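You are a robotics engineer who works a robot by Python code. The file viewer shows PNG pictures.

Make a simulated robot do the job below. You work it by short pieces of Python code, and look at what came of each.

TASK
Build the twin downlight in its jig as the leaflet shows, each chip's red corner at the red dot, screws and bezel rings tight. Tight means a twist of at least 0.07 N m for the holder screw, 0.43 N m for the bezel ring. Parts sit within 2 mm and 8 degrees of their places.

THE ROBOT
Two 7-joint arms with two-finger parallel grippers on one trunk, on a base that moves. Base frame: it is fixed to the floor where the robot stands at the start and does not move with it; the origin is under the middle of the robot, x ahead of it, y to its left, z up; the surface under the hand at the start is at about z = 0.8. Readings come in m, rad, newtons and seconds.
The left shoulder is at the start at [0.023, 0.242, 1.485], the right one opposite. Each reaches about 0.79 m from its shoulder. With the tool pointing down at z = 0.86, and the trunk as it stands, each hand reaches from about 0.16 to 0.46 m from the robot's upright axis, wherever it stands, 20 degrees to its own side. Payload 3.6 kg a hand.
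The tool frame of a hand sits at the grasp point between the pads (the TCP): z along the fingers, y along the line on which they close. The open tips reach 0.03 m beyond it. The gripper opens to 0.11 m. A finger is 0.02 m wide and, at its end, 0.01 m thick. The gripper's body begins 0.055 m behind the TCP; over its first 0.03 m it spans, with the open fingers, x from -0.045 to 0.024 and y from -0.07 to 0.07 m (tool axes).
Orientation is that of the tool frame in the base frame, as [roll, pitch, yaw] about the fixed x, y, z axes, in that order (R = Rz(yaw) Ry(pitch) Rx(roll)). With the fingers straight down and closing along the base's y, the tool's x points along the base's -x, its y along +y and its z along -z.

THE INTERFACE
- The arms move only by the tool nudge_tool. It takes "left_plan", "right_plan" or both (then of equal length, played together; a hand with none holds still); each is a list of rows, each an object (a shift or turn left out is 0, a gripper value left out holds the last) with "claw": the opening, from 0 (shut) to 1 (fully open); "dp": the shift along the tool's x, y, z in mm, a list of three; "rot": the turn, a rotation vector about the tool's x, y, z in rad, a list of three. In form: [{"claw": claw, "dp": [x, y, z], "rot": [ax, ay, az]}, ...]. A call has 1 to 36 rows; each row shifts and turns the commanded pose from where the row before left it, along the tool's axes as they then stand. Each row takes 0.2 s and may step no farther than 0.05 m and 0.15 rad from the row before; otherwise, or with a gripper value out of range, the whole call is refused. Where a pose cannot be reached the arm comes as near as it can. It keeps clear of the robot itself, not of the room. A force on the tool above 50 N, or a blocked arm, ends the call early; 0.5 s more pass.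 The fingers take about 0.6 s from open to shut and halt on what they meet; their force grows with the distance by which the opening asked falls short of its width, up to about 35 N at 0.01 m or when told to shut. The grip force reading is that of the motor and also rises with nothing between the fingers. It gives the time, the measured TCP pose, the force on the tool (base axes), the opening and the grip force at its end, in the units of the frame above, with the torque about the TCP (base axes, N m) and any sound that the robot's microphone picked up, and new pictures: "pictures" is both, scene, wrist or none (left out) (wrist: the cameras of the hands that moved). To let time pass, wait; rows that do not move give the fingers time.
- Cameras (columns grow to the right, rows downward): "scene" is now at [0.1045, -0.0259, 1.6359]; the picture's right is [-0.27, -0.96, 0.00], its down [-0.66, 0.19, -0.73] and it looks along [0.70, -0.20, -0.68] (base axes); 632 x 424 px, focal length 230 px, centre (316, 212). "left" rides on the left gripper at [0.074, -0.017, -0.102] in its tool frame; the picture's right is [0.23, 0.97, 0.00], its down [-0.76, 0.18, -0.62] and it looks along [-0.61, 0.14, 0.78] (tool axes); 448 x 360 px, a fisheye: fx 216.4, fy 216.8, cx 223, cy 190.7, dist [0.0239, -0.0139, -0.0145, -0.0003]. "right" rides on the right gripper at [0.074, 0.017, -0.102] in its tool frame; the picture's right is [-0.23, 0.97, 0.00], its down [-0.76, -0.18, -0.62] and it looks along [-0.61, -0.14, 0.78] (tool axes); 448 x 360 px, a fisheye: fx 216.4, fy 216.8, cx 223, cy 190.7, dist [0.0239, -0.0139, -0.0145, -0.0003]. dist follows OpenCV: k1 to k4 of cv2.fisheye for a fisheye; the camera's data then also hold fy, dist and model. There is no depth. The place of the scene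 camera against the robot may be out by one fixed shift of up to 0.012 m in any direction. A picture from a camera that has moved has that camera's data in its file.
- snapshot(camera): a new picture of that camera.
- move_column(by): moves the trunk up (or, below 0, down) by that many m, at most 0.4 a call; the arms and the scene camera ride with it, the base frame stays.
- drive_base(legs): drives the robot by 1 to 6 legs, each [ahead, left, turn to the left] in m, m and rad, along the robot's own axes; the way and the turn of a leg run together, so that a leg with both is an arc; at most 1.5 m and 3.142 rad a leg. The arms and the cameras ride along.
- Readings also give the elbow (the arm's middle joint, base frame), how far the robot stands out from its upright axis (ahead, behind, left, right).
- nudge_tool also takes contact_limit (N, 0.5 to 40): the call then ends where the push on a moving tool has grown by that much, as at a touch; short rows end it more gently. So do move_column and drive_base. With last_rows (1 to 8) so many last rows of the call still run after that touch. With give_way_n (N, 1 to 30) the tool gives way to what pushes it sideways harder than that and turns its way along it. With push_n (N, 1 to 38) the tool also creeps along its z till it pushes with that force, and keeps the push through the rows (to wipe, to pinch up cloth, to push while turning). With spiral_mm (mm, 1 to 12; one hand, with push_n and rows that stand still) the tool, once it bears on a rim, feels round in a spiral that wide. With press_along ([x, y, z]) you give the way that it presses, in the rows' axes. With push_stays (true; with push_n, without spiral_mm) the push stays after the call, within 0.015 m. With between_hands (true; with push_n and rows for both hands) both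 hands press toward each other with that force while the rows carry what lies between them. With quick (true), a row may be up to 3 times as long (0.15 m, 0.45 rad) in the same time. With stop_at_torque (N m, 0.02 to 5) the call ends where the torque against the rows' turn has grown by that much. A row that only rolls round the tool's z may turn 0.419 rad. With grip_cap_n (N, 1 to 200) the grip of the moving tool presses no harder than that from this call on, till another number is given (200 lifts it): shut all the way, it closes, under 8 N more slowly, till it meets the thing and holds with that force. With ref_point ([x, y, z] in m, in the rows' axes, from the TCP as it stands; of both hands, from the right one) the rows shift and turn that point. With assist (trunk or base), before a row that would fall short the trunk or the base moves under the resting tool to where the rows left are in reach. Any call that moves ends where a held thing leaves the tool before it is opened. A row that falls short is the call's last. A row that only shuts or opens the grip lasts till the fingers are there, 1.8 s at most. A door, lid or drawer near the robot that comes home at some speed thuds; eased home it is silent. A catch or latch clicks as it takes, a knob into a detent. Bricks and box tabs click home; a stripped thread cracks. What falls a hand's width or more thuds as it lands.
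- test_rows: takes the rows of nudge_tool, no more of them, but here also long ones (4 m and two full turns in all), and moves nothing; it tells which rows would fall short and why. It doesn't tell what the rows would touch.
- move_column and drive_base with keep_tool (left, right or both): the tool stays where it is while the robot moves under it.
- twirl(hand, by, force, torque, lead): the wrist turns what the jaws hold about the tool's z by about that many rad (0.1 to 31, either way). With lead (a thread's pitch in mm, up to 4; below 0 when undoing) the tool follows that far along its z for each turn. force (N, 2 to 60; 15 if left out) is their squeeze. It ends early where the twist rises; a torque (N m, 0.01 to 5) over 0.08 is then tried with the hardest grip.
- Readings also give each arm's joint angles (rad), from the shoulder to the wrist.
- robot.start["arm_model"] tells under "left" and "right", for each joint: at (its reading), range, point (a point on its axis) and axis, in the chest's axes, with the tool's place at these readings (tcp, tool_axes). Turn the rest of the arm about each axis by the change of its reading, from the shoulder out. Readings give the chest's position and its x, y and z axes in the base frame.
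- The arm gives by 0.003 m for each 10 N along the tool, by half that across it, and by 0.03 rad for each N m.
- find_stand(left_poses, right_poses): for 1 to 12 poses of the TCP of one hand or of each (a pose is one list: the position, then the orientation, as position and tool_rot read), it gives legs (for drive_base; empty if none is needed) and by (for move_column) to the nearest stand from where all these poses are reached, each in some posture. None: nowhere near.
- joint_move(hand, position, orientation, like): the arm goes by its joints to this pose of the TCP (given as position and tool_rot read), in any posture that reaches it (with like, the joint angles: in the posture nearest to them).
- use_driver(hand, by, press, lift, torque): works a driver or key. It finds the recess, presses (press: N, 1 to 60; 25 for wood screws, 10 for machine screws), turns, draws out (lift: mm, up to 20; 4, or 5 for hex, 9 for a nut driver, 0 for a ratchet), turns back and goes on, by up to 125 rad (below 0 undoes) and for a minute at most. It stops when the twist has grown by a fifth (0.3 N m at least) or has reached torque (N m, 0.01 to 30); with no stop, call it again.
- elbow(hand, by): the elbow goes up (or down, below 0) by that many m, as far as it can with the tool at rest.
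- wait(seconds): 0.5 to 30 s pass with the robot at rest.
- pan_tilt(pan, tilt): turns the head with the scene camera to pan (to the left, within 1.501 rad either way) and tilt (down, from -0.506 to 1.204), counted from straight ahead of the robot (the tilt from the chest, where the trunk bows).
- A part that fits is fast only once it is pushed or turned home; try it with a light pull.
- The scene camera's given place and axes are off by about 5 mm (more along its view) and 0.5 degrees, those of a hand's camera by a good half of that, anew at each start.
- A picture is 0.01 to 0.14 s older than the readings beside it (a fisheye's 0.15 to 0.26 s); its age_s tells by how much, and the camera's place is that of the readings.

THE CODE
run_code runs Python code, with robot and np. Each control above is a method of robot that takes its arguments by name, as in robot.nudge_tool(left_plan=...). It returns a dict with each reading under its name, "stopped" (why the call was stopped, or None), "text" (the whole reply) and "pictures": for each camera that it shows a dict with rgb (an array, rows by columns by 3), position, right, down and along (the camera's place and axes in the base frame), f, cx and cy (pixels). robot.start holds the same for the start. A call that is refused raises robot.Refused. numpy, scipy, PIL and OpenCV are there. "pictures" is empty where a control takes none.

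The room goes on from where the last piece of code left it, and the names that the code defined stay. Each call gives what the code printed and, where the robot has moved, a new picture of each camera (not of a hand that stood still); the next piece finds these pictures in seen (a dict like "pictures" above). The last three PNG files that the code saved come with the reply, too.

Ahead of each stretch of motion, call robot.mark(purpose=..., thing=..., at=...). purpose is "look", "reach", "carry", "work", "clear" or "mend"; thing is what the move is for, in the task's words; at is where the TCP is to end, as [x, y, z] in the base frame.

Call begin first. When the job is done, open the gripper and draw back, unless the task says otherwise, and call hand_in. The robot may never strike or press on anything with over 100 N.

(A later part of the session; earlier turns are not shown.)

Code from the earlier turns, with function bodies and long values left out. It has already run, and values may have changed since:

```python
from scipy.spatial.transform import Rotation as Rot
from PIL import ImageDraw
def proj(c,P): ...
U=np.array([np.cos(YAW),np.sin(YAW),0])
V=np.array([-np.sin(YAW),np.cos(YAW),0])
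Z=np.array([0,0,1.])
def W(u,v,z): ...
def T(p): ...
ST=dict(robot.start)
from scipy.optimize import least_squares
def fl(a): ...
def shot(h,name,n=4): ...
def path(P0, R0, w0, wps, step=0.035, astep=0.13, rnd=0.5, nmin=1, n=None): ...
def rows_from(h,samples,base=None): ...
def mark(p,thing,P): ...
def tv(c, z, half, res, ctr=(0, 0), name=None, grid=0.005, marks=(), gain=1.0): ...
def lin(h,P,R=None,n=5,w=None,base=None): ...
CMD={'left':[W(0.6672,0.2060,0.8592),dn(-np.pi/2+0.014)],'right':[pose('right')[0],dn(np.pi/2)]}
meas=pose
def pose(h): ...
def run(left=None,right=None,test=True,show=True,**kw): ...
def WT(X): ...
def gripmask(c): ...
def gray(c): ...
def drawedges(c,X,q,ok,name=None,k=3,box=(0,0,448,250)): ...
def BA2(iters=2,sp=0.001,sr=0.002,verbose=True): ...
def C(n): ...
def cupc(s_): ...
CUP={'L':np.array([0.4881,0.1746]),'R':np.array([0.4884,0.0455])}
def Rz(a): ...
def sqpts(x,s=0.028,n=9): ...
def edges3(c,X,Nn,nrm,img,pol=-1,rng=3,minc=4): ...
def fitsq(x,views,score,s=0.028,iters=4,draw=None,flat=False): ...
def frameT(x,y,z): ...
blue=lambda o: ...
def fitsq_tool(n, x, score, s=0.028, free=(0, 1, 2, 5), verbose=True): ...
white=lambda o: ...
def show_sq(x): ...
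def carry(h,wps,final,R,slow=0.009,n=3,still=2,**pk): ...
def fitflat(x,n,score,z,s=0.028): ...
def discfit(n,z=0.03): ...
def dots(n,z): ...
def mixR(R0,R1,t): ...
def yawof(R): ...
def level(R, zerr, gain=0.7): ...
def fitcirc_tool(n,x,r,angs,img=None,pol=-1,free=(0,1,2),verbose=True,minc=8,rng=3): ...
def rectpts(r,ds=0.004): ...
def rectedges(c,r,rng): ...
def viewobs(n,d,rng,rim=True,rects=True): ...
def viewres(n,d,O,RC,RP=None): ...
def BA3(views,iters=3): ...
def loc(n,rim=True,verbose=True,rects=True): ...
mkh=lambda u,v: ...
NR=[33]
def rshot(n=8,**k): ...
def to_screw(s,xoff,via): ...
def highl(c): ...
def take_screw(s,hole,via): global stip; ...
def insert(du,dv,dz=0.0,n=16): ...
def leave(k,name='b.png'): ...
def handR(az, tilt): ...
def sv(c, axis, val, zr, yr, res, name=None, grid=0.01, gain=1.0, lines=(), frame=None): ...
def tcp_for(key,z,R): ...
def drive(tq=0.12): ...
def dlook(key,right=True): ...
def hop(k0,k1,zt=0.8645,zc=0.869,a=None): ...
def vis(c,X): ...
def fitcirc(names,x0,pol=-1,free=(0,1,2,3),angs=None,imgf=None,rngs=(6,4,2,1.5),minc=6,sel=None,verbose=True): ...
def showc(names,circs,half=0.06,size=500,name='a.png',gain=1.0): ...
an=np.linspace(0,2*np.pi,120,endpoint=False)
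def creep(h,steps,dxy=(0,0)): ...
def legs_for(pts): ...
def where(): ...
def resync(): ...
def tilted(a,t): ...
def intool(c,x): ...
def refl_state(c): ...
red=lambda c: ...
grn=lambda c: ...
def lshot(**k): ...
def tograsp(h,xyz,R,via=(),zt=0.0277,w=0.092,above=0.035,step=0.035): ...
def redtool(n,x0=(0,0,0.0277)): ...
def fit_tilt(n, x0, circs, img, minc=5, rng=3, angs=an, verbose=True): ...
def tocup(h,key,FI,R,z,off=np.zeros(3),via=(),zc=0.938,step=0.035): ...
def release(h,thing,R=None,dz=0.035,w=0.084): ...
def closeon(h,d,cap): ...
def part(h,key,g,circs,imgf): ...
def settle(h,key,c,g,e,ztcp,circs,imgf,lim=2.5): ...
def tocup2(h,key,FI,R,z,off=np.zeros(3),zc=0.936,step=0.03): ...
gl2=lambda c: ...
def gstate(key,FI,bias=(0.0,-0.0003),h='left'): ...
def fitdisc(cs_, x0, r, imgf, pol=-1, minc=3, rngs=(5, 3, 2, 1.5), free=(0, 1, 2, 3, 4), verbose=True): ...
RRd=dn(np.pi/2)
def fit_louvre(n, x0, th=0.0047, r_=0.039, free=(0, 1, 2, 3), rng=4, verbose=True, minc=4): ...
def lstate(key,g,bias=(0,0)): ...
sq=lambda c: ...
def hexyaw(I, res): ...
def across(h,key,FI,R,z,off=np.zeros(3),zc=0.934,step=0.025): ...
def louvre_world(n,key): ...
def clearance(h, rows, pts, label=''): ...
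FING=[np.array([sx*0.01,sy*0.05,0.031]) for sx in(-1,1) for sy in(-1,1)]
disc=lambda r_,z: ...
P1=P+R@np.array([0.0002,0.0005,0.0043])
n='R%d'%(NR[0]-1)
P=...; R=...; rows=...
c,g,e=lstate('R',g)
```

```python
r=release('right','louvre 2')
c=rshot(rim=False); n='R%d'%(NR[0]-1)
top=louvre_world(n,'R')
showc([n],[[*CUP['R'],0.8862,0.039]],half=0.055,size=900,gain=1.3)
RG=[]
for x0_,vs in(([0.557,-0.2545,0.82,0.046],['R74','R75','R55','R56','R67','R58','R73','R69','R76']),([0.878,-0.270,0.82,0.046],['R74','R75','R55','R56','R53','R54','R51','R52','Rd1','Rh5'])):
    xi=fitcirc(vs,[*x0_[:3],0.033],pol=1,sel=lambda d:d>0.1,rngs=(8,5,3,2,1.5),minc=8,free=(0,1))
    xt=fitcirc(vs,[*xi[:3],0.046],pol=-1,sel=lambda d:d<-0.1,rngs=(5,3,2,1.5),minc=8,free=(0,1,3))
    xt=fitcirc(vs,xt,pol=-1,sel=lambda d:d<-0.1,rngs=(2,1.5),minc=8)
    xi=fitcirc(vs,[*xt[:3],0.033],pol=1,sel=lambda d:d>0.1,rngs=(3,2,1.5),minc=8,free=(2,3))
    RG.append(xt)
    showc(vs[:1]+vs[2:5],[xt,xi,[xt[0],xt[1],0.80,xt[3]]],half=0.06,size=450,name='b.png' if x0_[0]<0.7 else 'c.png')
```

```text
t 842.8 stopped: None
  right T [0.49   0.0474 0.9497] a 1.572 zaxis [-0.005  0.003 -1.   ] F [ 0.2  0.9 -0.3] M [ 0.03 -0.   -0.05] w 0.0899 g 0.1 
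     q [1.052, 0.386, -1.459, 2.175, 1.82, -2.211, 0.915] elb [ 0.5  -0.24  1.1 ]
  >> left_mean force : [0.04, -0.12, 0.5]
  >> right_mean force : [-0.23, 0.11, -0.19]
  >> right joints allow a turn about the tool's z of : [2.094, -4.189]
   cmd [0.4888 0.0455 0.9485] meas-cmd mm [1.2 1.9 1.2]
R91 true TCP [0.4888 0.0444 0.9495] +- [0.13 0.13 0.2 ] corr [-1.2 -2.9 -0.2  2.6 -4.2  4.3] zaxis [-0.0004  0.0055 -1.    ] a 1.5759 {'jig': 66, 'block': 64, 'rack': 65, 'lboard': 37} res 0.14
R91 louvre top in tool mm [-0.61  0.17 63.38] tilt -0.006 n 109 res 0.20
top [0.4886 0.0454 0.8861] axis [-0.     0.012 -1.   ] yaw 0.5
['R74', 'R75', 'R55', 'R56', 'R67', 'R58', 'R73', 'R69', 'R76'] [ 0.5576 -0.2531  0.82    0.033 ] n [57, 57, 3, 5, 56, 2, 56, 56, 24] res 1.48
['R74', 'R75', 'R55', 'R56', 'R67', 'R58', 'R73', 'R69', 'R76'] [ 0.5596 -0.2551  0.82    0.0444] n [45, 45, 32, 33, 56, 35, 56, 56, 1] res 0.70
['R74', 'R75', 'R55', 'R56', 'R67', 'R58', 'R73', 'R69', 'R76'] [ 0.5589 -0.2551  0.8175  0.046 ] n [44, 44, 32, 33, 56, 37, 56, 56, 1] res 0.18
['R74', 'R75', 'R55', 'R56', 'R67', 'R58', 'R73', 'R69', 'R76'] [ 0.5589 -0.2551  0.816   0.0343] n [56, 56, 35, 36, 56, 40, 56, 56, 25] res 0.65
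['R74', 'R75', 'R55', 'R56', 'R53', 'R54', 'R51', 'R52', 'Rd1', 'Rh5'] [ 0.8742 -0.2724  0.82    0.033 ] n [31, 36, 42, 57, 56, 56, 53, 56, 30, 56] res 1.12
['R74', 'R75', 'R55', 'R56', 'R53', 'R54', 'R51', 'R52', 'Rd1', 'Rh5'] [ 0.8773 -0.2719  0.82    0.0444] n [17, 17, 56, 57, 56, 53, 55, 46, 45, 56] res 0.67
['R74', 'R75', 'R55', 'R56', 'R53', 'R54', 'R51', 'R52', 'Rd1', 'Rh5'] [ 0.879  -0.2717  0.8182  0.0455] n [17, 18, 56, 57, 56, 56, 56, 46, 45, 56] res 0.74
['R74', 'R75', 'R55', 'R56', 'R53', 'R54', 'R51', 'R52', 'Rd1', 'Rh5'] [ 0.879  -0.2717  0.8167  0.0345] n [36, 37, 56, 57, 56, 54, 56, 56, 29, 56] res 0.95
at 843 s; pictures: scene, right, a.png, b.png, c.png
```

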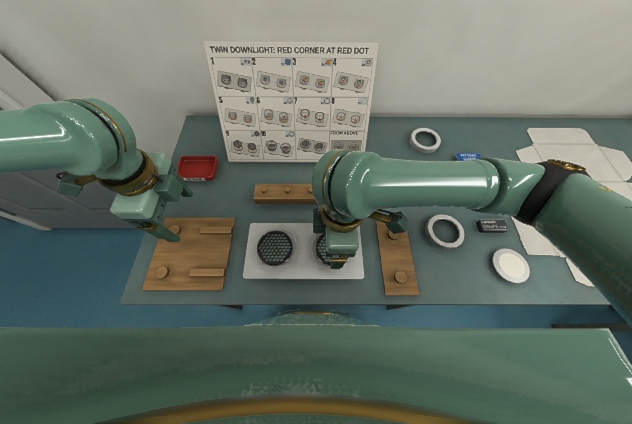

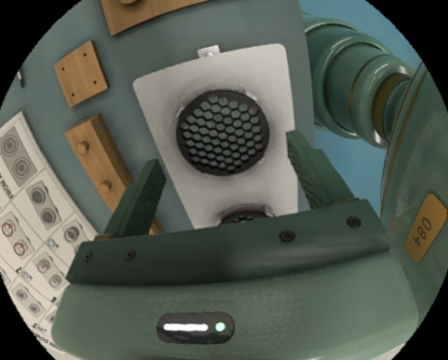

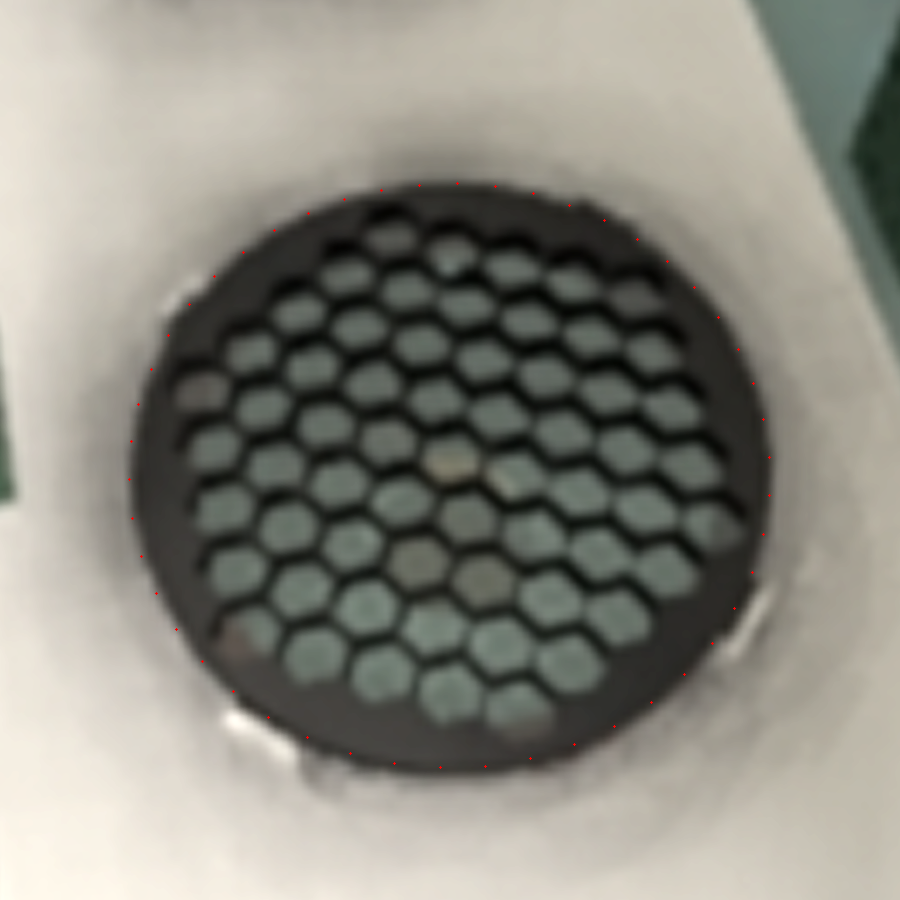

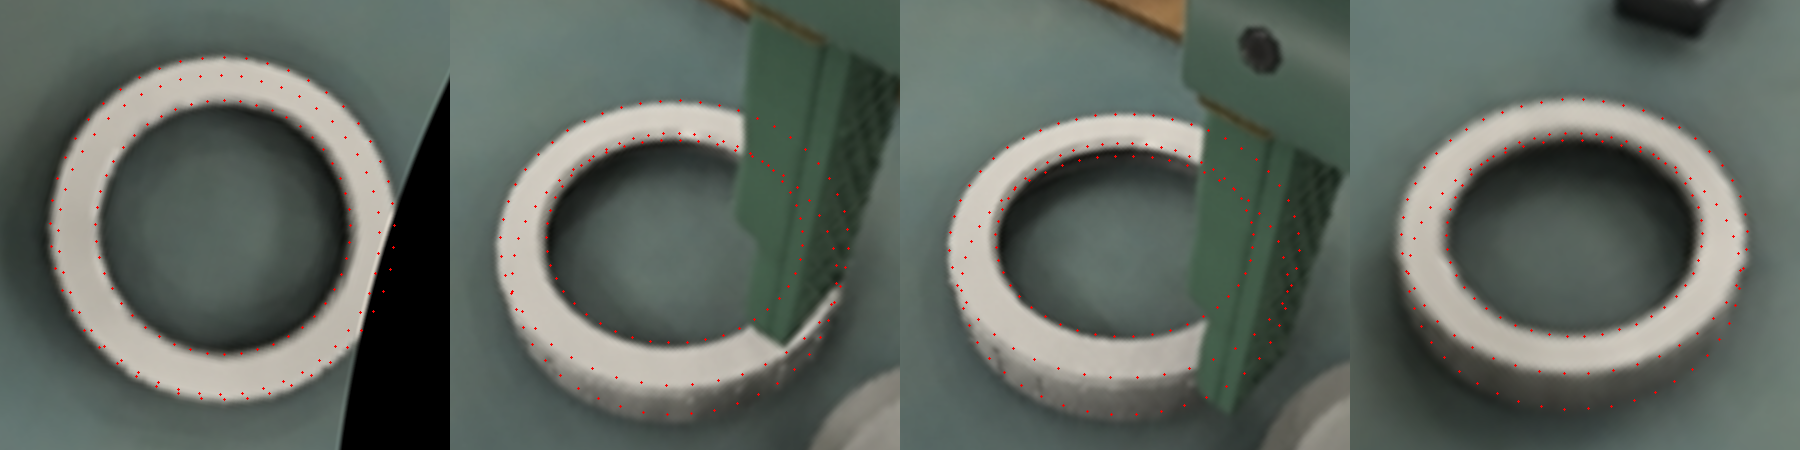

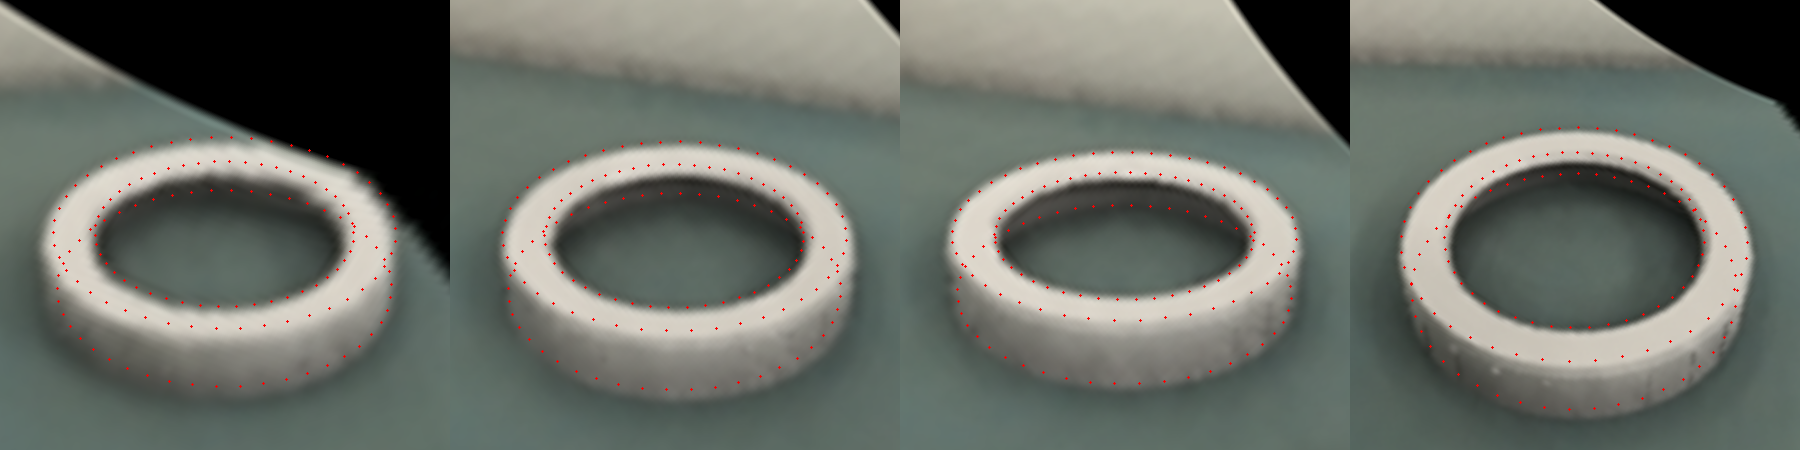

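```python
rr,Pg=tograsp('right',[0.5610,-0.2551,0.8175],RRd,via=[(W(0.53,-0.14,0.93),RRd,0.1)],zt=0.0175,w=0.108,above=0.04,step=0.035)
clearance('right',rr,FING)
mark('reach','bezel ring 1',Pg)
r=run(right=rr)
c=rshot(rim=False); n='R%d'%(NR[0]-1)
def fit_ring(n,x0,free=(0,1,2,3),rng=4,ro=0.046,ri=0.034,verbose=True,minc=5,pol_o=-1):
    # top face of the bezel ring in the tool frame: outer edge on the far side, inner edge on the near side
    c=C(n); M=np.stack([U,V,Z],1); x=np.array(list(x0)+[0.0]*(4-len(x0)),float); im=gray(c); free=list(free)
    cam=c['R'].T@(c['position']-c['P']); d=cam[:2]/np.linalg.norm(cam[:2]); cs_=np.cos(an)*d[0]+np.sin(an)*d[1]; L=np.linalg.norm(cam[:2])
    sets=[(ro,pol_o,cs_<ro/L-0.15),(ri,1,cs_>ri/L+0.05)]
    def geo(x,r_):
        Rt=Rot.from_rotvec([0,x[3],0]).as_matrix(); e=np.stack([np.cos(an),np.sin(an),0*an],1)@Rt.T
        return (c['P']+(x[:3]+r_*e)@c['R'].T)@M, e@c['R'].T@M, (c['R']@Rt[:,2])@M
    for it in range(4):
        O=[]
        for r_,pol,keep in sets:
            X,e,nz=geo(x,r_); q,nn,ok=edges3(c,X,e,nz,im,pol=pol,rng=rng if it<2 else 1.5,minc=minc); O.append((q,nn,ok&keep))
        def f(y):
            x2=x.copy(); x2[free]=y; return np.concatenate([((proj(c,WT(geo(x2,s[0])[0]))-q)*nn).sum(1)[ok] for s,(q,nn,ok) in zip(sets,O)])
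        s_=least_squares(f,x[free],loss='soft_l1',f_scale=0.3,x_scale=np.array([1e-3]*3+[1e-2])[free]); x[free]=s_.x
    if verbose: print(n,'ring top in tool mm',np.round(x[:3]*1e3,2),'tilt %.3f'%x[3],'n',[int(o[2].sum()) for o in O],'res %.2f'%(1.5*np.median(abs(s_.fun))))
    return x
g=fit_ring(n,[0,0,0.0175],free=(0,1,2),rng=6)
tv(c,g[2],0.06,0.00013,name='a.png',grid=0,marks=[(g[0],g[1],0.046),(g[0],g[1],0.034)])
```

```text
least clearance over the housing (np.float64(0.02741249253275868), array([0.446, 0.025, 0.914]))
t 846.1 stopped: None
  right T [ 0.5604 -0.2536  0.8367] a 1.576 zaxis [-0.002  0.001 -1.   ] F [-0.1 -0.4  0.4] M [ 0.   -0.01 -0.03] w 0.1081 g 0.1 
     q [0.583, 1.103, -1.044, 1.871, 1.447, -1.503, -0.407] elb [ 0.34 -0.42  1.13]
  >> left_mean force : [0.3, 0.15, 0.27]
  >> right_mean force : [0.25, -0.09, -0.2]
  >> right joints allow a turn about the tool's z of : [3.316, -2.618]
   cmd [ 0.561  -0.2551  0.835 ] meas-cmd mm [-0.6  1.5  1.7]
R92 true TCP [ 0.5604 -0.2536  0.8367] +- [1.2 1.2 1.2] corr [0. 0. 0. 0. 0. 0.] zaxis [-0.0016  0.001  -1.    ] a 1.5756 {'jig': 0, 'block': 0, 'rack': 0, 'lboard': 0} res nan
R92 ring top in tool mm [ 3.33  2.07 17.17] tilt 0.000 n [65, 40] res 0.54
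at 846 s; pictures: scene, right, a.png
```

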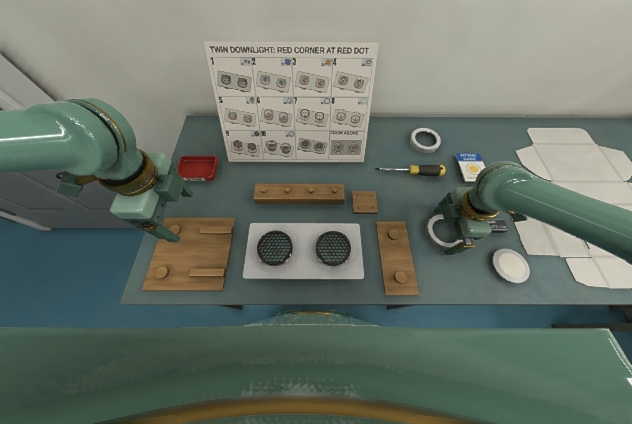

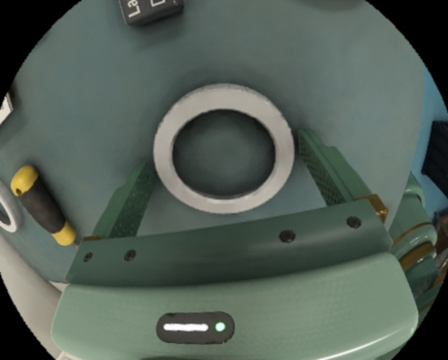

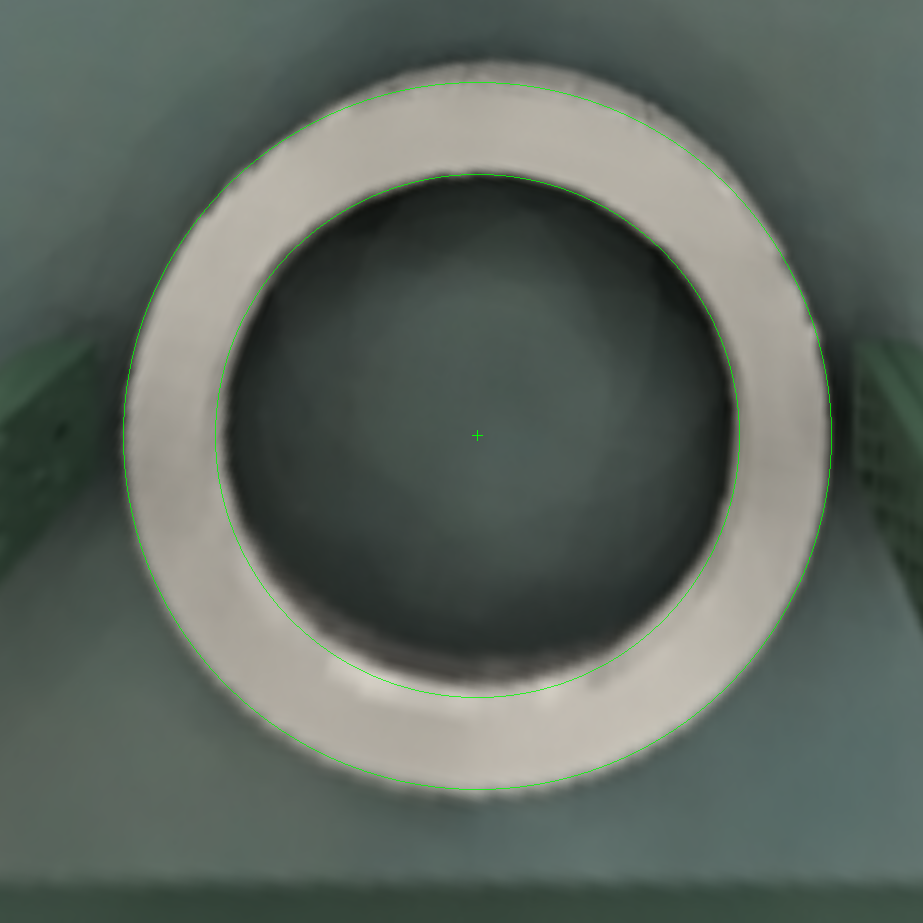

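```python
for ri in(0.0325,0.033,0.0335):
    print(ri,end=' '); g=fit_ring(n,[0.003,0.002,0.018],free=(0,1,2),ri=ri)
    print(ri,end=' '); g=fit_ring(n,[0.003,0.002,0.018],ri=ri)
```

```text
0.0325 R92 ring top in tool mm [ 5.55  2.5  15.27] tilt 0.000 n [55, 41] res 0.69
0.0325 R92 ring top in tool mm [ 4.34  2.15 18.09] tilt -0.066 n [64, 41] res 0.39
0.033 R92 ring top in tool mm [ 4.74  2.36 16.07] tilt 0.000 n [63, 40] res 0.69
0.033 R92 ring top in tool mm [ 3.92  2.09 18.03] tilt -0.053 n [64, 40] res 0.30
0.0335 R92 ring top in tool mm [ 4.    2.21 16.7 ] tilt 0.000 n [65, 40] res 0.63
0.0335 R92 ring top in tool mm [ 3.48  2.03 18.  ] tilt -0.039 n [64, 40] res 0.24
at 846 s; pictures: none, as the robot has not moved
```

```python
for ro in(0.0455,0.046):
  for ri in(0.034,0.0345,0.035):
    print(ro,ri,end=' '); g=fit_ring(n,[0.003,0.002,0.018],free=(0,1,2),ri=ri,ro=ro)
    print(ro,ri,end=' '); g=fit_ring(n,[0.003,0.002,0.018],ri=ri,ro=ro)
```

```text
0.0455 0.034 R92 ring top in tool mm [ 3.66  2.16 16.15] tilt 0.000 n [63, 40] res 0.37
0.0455 0.034 R92 ring top in tool mm [ 3.49  2.09 16.66] tilt -0.018 n [63, 40] res 0.19
0.0455 0.0345 R92 ring top in tool mm [ 3.05  2.04 16.53] tilt 0.000 n [64, 39] res 0.25
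0.0455 0.0345 R92 ring top in tool mm [ 3.03  2.01 16.68] tilt -0.006 n [64, 39] res 0.19
0.0455 0.035 R92 ring top in tool mm [ 2.53  1.92 16.86] tilt 0.000 n [63, 39] res 0.20
0.0455 0.035 R92 ring top in tool mm [ 2.6   1.96 16.67] tilt 0.006 n [63, 39] res 0.18
0.046 0.034 R92 ring top in tool mm [ 3.33  2.07 17.18] tilt 0.000 n [65, 40] res 0.53
0.046 0.034 R92 ring top in tool mm [ 3.05  1.96 17.98] tilt -0.027 n [65, 40] res 0.23
0.046 0.0345 R92 ring top in tool mm [ 2.74  1.96 17.56] tilt 0.000 n [64, 39] res 0.31
0.046 0.0345 R92 ring top in tool mm [ 2.63  1.9  17.96] tilt -0.015 n [64, 39] res 0.19
0.046 0.035 R92 ring top in tool mm [ 2.17  1.83 17.9 ] tilt 0.000 n [65, 39] res 0.22
0.046 0.035 R92 ring top in tool mm [ 2.15  1.82 17.98] tilt -0.003 n [65, 39] res 0.18
at 846 s; pictures: none, as the robot has not moved
```

```python
fit_ring.__defaults__=((0,1,2,3),4,0.046,0.035,True,5,-1)
P,R=pose('right'); P1=P+R@np.array([0.0016,0.0012,0.0002])
r=run(right=rows_from('right',lin('right',P1,R,2,0.098))+[{'claw':0.0},{},{},{}],grip_cap_n=25)
n='R%d'%NR[0]; NR[0]+=1; shot('right',n,8); g=fit_ring(n,[0,0,0.018])
```

```text
t 847.6 stopped: None
  right T [ 0.5593 -0.2563  0.8367] a 1.576 zaxis [-0.002  0.001 -1.   ] F [ 0.1  0.  -0.2] M [ 0.02 -0.01  0.03] w 0.0933 g 22.4 
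     q [0.579, 1.108, -1.042, 1.873, 1.449, -1.499, -0.412] elb [ 0.34 -0.42  1.13]
  >> left_mean force : [-0.17, -0.13, 0.08]
  >> right_mean force : [-0.06, 0.09, 1.42]
  >> right joints allow a turn about the tool's z of : [3.316, -2.618]
   cmd [ 0.5598 -0.2567  0.8348] meas-cmd mm [-0.5  0.4  1.9]
R93 ring top in tool mm [ 1.46 -0.11 18.83] tilt -0.006 n [44, 39] res 0.25
at 848 s; pictures: scene, right
```

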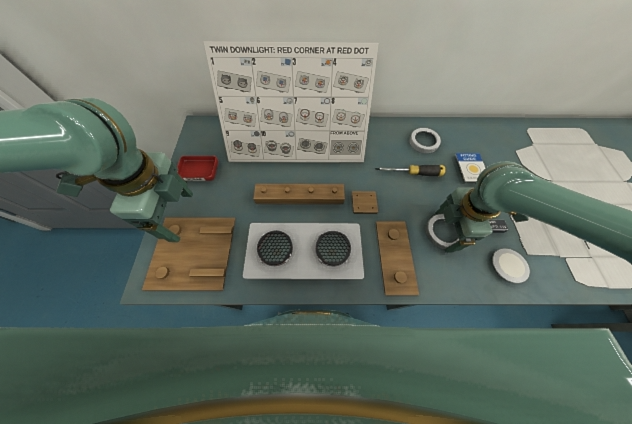

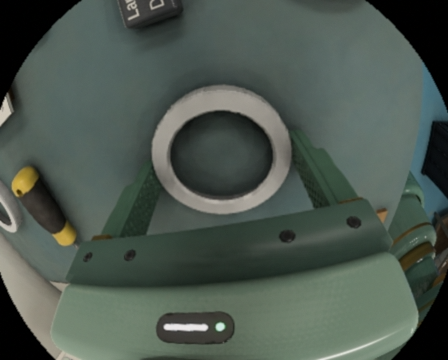

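```python
c=C(n)
I=tv(c,g[2],0.06,0.0001,grid=0,marks=[(g[0],g[1],0.046),(g[0],g[1],0.035)],gain=1.2)
D=ImageDraw.Draw(I)
for s in(-1,1):
    x=(s*0.04665+0.06)/0.0001; D.line([x,450,x,750],fill=(255,0,0))
I.save('a.png')
x=fitcirc(['R74','R75','R55','R56','R67','R58','R73','R69','R92'],RG[0],pol=-1,sel=lambda d:d<-0.1,rngs=(2,1.5),minc=8)
```

```text
['R74', 'R75', 'R55', 'R56', 'R67', 'R58', 'R73', 'R69', 'R92'] [ 0.5589 -0.2549  0.8176  0.0461] n [44, 44, 32, 33, 56, 37, 56, 56, 42] res 0.28
at 848 s; pictures: a.png
```

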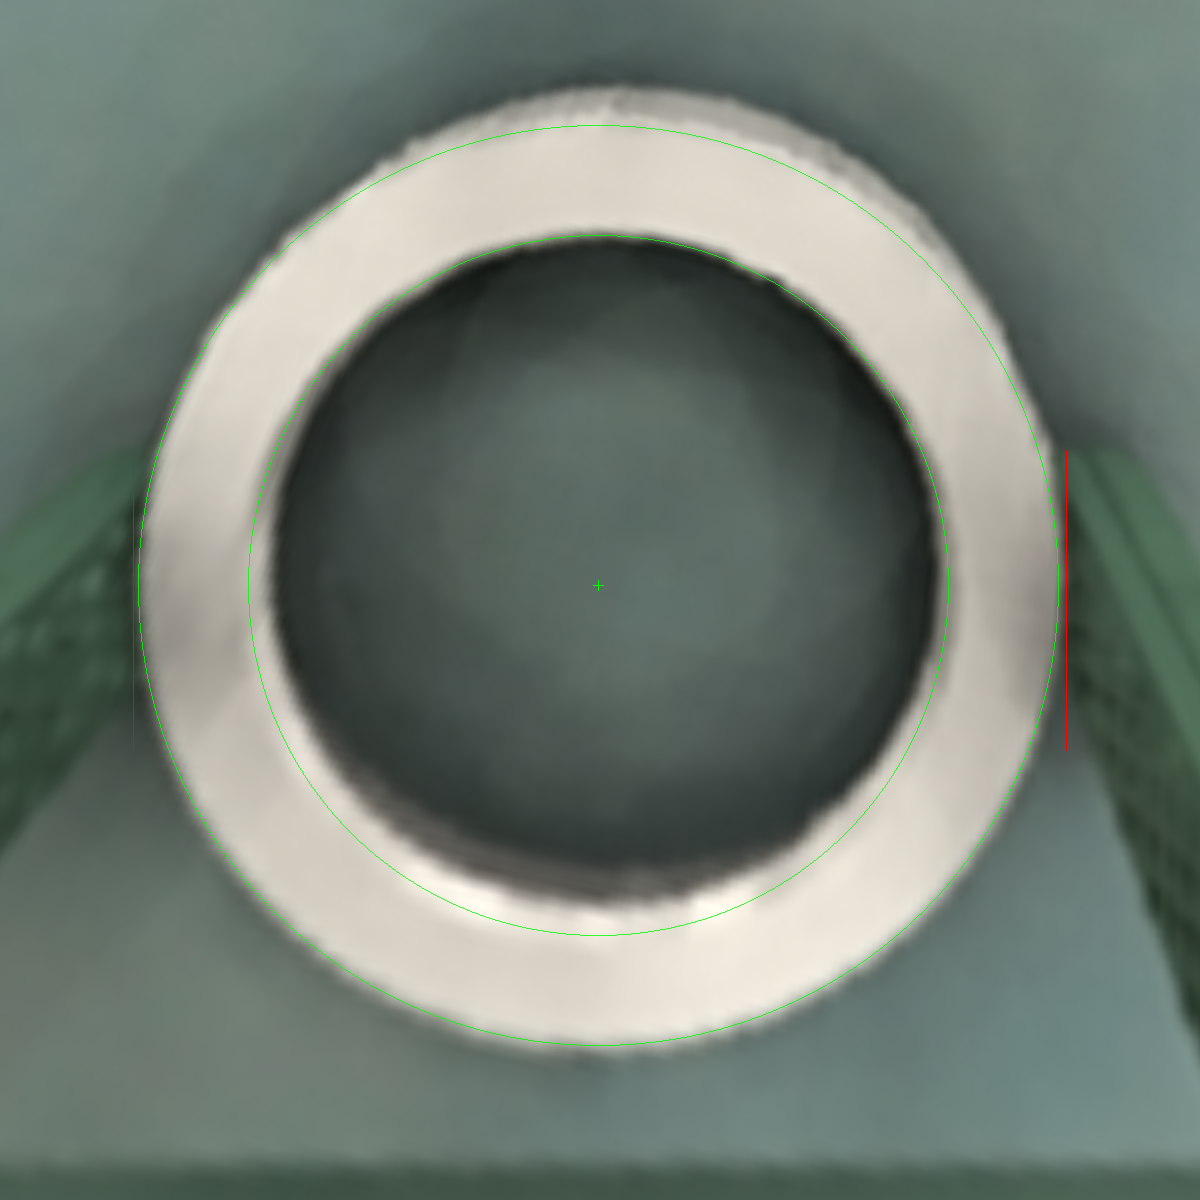

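```python
FI=np.array([0.0012,-0.0001,0.037]); P,R=pose('right')
Pf=W(*CUP['R'],0.8915)-RRd@FI+0.0003*U-0.002*Z; Pb=Pf.copy(); Pb[2]=0.94
rows=rows_from('right',[(P+Z*0.004,R,None),(P+Z*0.014,R,None)]); b=(P+Z*0.014,R)
rows+=rows_from('right',path(b[0],R,None,[(W(0.545,-0.21,0.905),R),(W(0.52,-0.11,0.94),RRd),(Pb,RRd),(Pf+Z*0.006,RRd)],step=0.03,rnd=0.3),base=b); b=(Pf+Z*0.006,RRd)
rows+=rows_from('right',lin('right',Pf,RRd,3,base=b),base=b)+[{},{},{}]
clearance('right',rows[:-8],FING+disc(0.047,0.037)); print(len(rows))
mark('carry','bezel ring 1',W(*CUP['R'],0.912))
r=run(right=rows)
def rstate(key,FI,g0=None):
    c=rshot(rim=False,verbose=True); n='R%d'%(NR[0]-1); c['name']=n
    pp=T(c['P']+c['R']@FI); e=np.array(CUP[key])-pp[:2]
    print('ring bottom',np.round(pp,4),'to go mm',np.round(e*1e3,2))
    g0=G0 if g0 is None else g0
    tv(c,g0[2],0.06,0.00014,name='a.png',grid=0,marks=[(g0[0],g0[1],0.046),(g0[0],g0[1],0.035)],gain=1.1); return c,e
G0=g.copy()
c,e=rstate('R',FI)
```

```text
least clearance over the housing (np.float64(0.01599999999999968), array([0.507, 0.001, 0.903]))
21
t 851.9 stopped: None
  right T [0.489  0.0479 0.9285] a 1.576 zaxis [-0.003  0.003 -1.   ] F [-0.5 -0.7  0.2] M [-0.01  0.01  0.  ] w 0.0933 g 22.5 
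     q [0.981, 0.382, -1.454, 2.135, 1.735, -2.197, 0.853] elb [ 0.49 -0.24  1.08]
  >> left_mean force : [0.13, 0.21, -0.24]
  >> right_mean force : [-0.19, 0.12, -0.73]
  >> right joints allow a turn about the tool's z of : [2.094, -4.014]
   cmd [0.4886 0.0467 0.9265] meas-cmd mm [0.4 1.2 2. ]
R94 true TCP [0.489  0.0464 0.9278] +- [0.12 0.1  0.18] corr [ 0.  -1.5 -0.7  1.5 -1.1  5.4] zaxis [-0.0015  0.0044 -1.    ] a 1.5810 {'jig': 54, 'block': 64, 'rack': 65, 'lboard': 29} res 0.13
ring bottom [0.489  0.0454 0.8908] to go mm [-0.65  0.14]
at 852 s; pictures: scene, right, a.png
```

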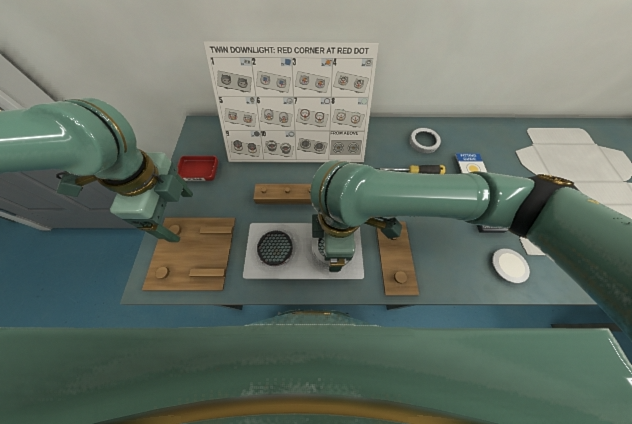

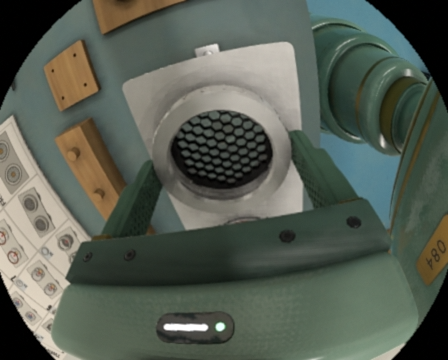

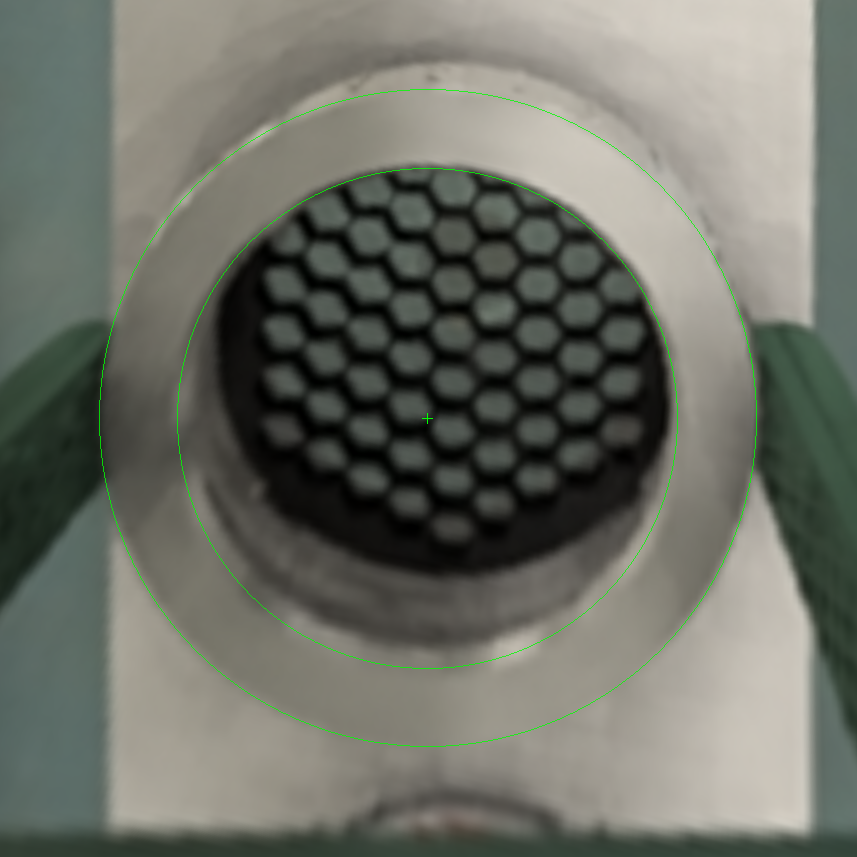

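```python
r=run(right=creep('right',[0.0005]+[0.0009]*22,(-0.0005,0.0001)),contact_limit=3.0)
c,e=rstate('R',FI)
```

```text
t 856.7 stopped: stopped in row 22 (right hand): the force on the tool changed by as much as was asked; the commanded pose now lies on the row's line, as far along as the tool got
  right T [0.4891 0.0477 0.9104] a 1.576 zaxis [-0.002  0.001 -1.   ] F [-0.5 -0.5 -1.3] M [ 0.02 -0.06  0.01] w 0.0933 g 21.8 
     q [0.922, 0.382, -1.443, 2.105, 1.667, -2.187, 0.805] elb [ 0.48 -0.24  1.06]
  >> right joints allow a turn about the tool's z of : [2.094, -3.84]
  >> stopped in row 22 (right hand) : the force on the tool changed by as much as was asked; the commanded pose now lies on the row's line, as far along as the tool got
   cmd [0.4881 0.0468 0.9104] meas-cmd mm [1.  0.9 0. ]
R95 true TCP [0.4885 0.0466 0.911 ] +- [0.11 0.08 0.17] corr [-0.6 -1.2  0.6  1.7 -0.8  6.1] zaxis [-0.0008  0.0027 -1.    ] a 1.5817 {'jig': 49, 'block': 63, 'rack': 66, 'lboard': 25} res 0.11
ring bottom [0.4886 0.0455 0.874 ] to go mm [-0.18  0.04]
at 857 s; pictures: scene, right, a.png
```

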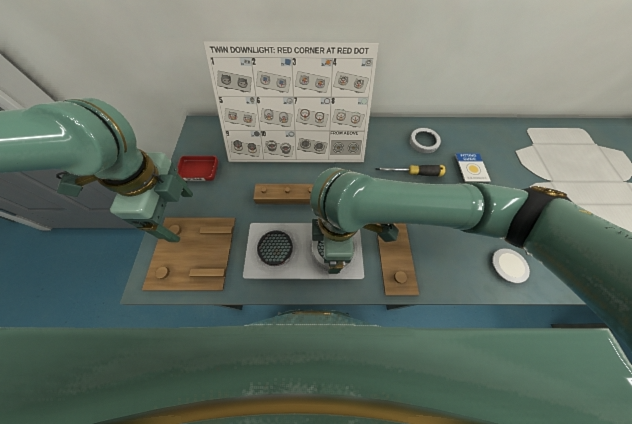

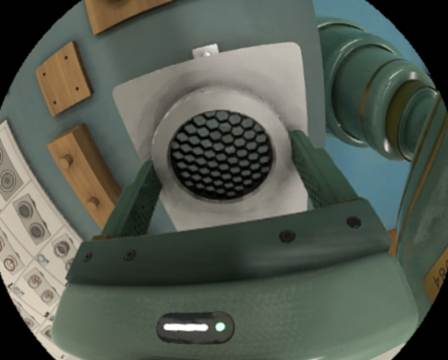

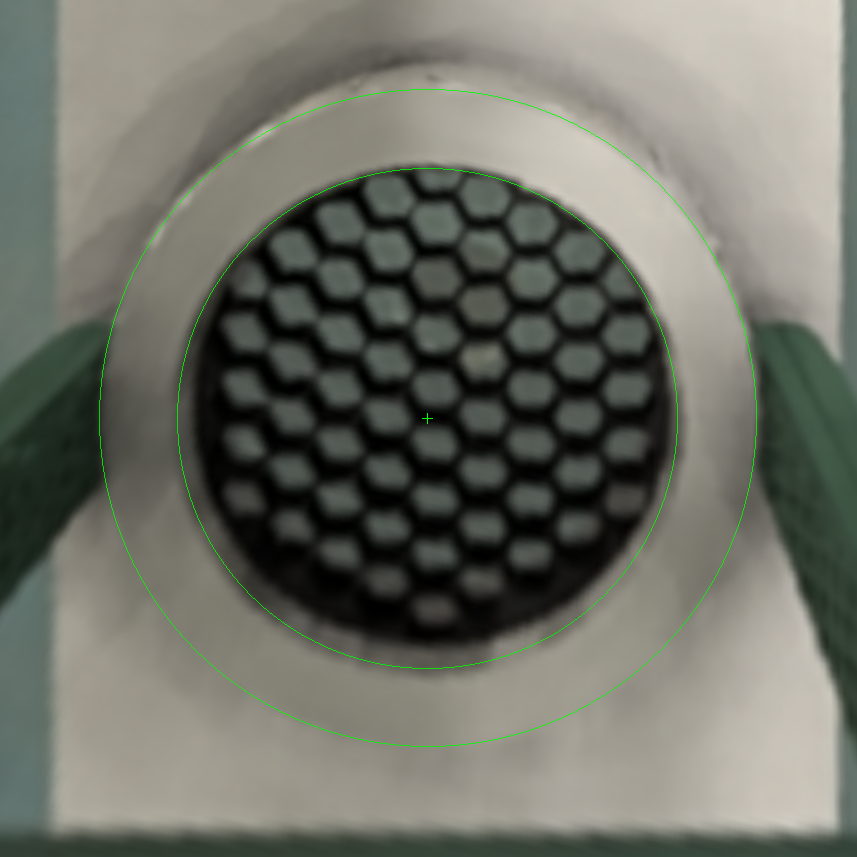

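```python
mark('work','bezel ring 1',W(*CUP['R'],0.9085))
rows=[{},{},{}]+[{'rot':[0,0,a_]} for a_ in[0.08]+[0.15]*11+[0.08]]+[{},{}]
r=run(right=rows,push_n=4,stop_at_torque=0.35,ref_point=fl(np.array([0.0012,-0.0001,0.03])),test=False)
CMD['right']=list(meas('right'))
c,e=rstate('R',FI)
```

```text
t 860.5 stopped: None
  right T [0.4888 0.0447 0.91  ] a -0.233 zaxis [ 0.001  0.001 -1.   ] F [ 1.  -4.6  3.8] M [-0.39  0.08 -0.02] w 0.0933 g 22.3 
     q [1.03, 0.394, -1.552, 2.105, 1.644, -2.047, 2.595] elb [ 0.5  -0.24  1.09]
  >> left_mean force : [0.06, -0.05, -0.09]
  >> right_mean force : [-0.64, -4.95, 3.63]
  >> right joints allow a turn about the tool's z of : [0.349, -5.585]
   cmd [0.4888 0.0447 0.91  ] meas-cmd mm [0. 0. 0.]
R96 true TCP [0.4897 0.0452 0.9103] +- [0.08 0.19 0.11] corr [0.9 0.5 0.3 3.1 3.9 3.7] zaxis [-0.0026  0.0044 -1.    ] a -0.2289 {'jig': 85, 'block': 0, 'rack': 17, 'lboard': 82} res 0.25
ring bottom [0.4884 0.0455 0.8733] to go mm [-0.   -0.02]
at 861 s; pictures: scene, right, a.png
```

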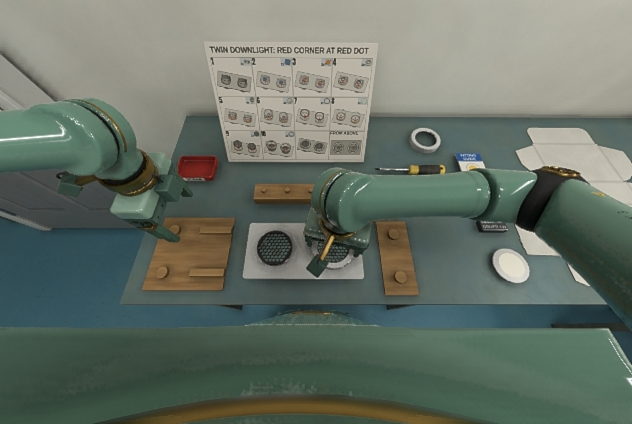

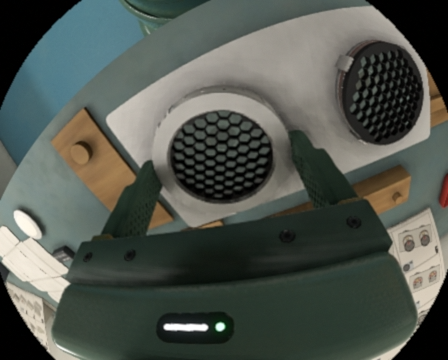

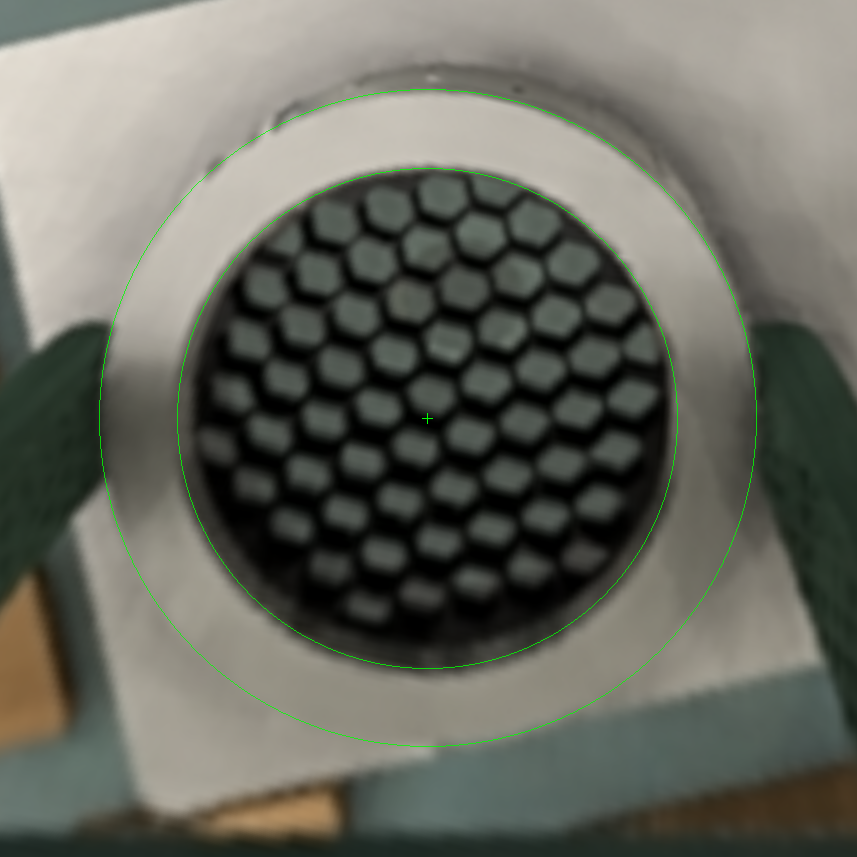

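```python
P,R=pose('right')
rows=[{'claw':0.104/0.11},{}]+rows_from('right',lin('right',P-0.001*U-0.0003*V+0.001*Z,R,1))+[{'rot':[0,0,-a_]} for a_ in[0.2]+[0.4]*8+[0.2]]+[{},{}]
r=run(right=rows)
c=rshot(rim=False); n='R%d'%(NR[0]-1); print('TCP - cup',np.round((T(c['P'])[:2]-CUP['R'])*1e3,2))
g=fit_ring(n,c['R'].T@(W(*CUP['R'],0.8915)-c['P'])); print('ring top',np.round(T(c['P']+c['R']@g[:3]),4))
```

```text
t 864.5 stopped: None
  right T [0.4886 0.0478 0.9111] a -2.920 zaxis [-0.005 -0.003 -1.   ] F [ 0.3  0.2 -0.2] M [ 0.02 -0.   -0.02] w 0.1043 g 0.0 
     q [0.92, 0.386, -1.443, 2.101, 1.665, -2.182, -0.988] elb [ 0.47 -0.24  1.07]
  >> left_mean force : [0.02, 0.01, 0.03]
  >> right_mean force : [-0.01, 0.2, 0.15]
  >> right joints allow a turn about the tool's z of : [4.014, -2.094]
   cmd [0.4878 0.0444 0.911 ] meas-cmd mm [0.8 3.4 0.1]
R97 true TCP [0.4885 0.0463 0.9104] +- [0.08 0.18 0.08] corr [-0.1 -1.5 -0.7  7.  -3.2  2.9] zaxis [-0.0013  0.0043 -1.    ] a -2.9167 {'jig': 110, 'block': 9, 'rack': 0, 'lboard': 90} res 0.20
TCP - cup [0.07 0.75]
R97 ring top in tool mm [ 0.59  1.05 17.81] tilt -0.002 n [17, 39] res 0.50
ring top [0.4893 0.0454 0.8926]
at 865 s; pictures: scene, right
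```

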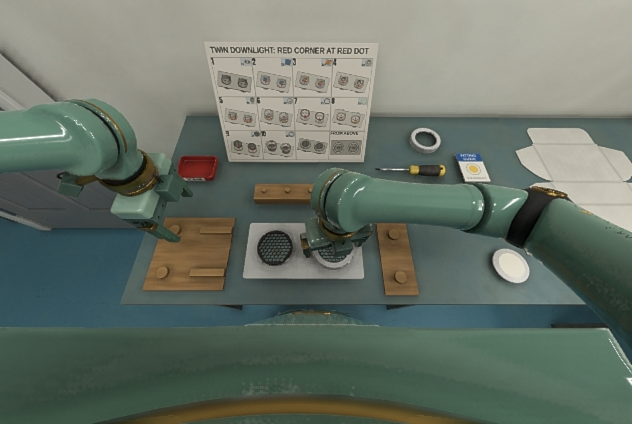

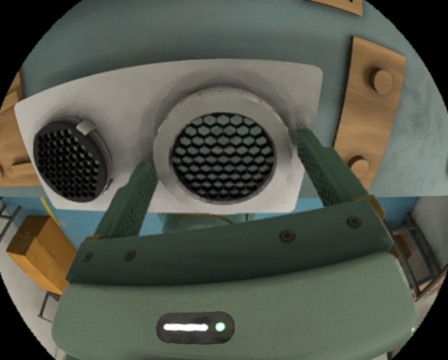

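```python
print(T(meas('right')[0]), T(pose('right')[0]), np.round(ST['right_joint angles'],2))
from PIL import Image
a=robot.snapshot(camera='right')['pictures']['right']['rgb']; b=robot.snapshot(camera='scene')['pictures']['scene']['rgb']
Image.fromarray(a).resize((896,720),Image.BICUBIC).save('a.png'); Image.fromarray(b).resize((1264,848),Image.BICUBIC).save('b.png')
```

```text
[0.48860759 0.04778448 0.9111    ] [0.48781619 0.04441096 0.911     ] [ 0.92  0.39 -1.44  2.1   1.66 -2.18 -0.99]
at 865 s; pictures: a.png, b.png
```

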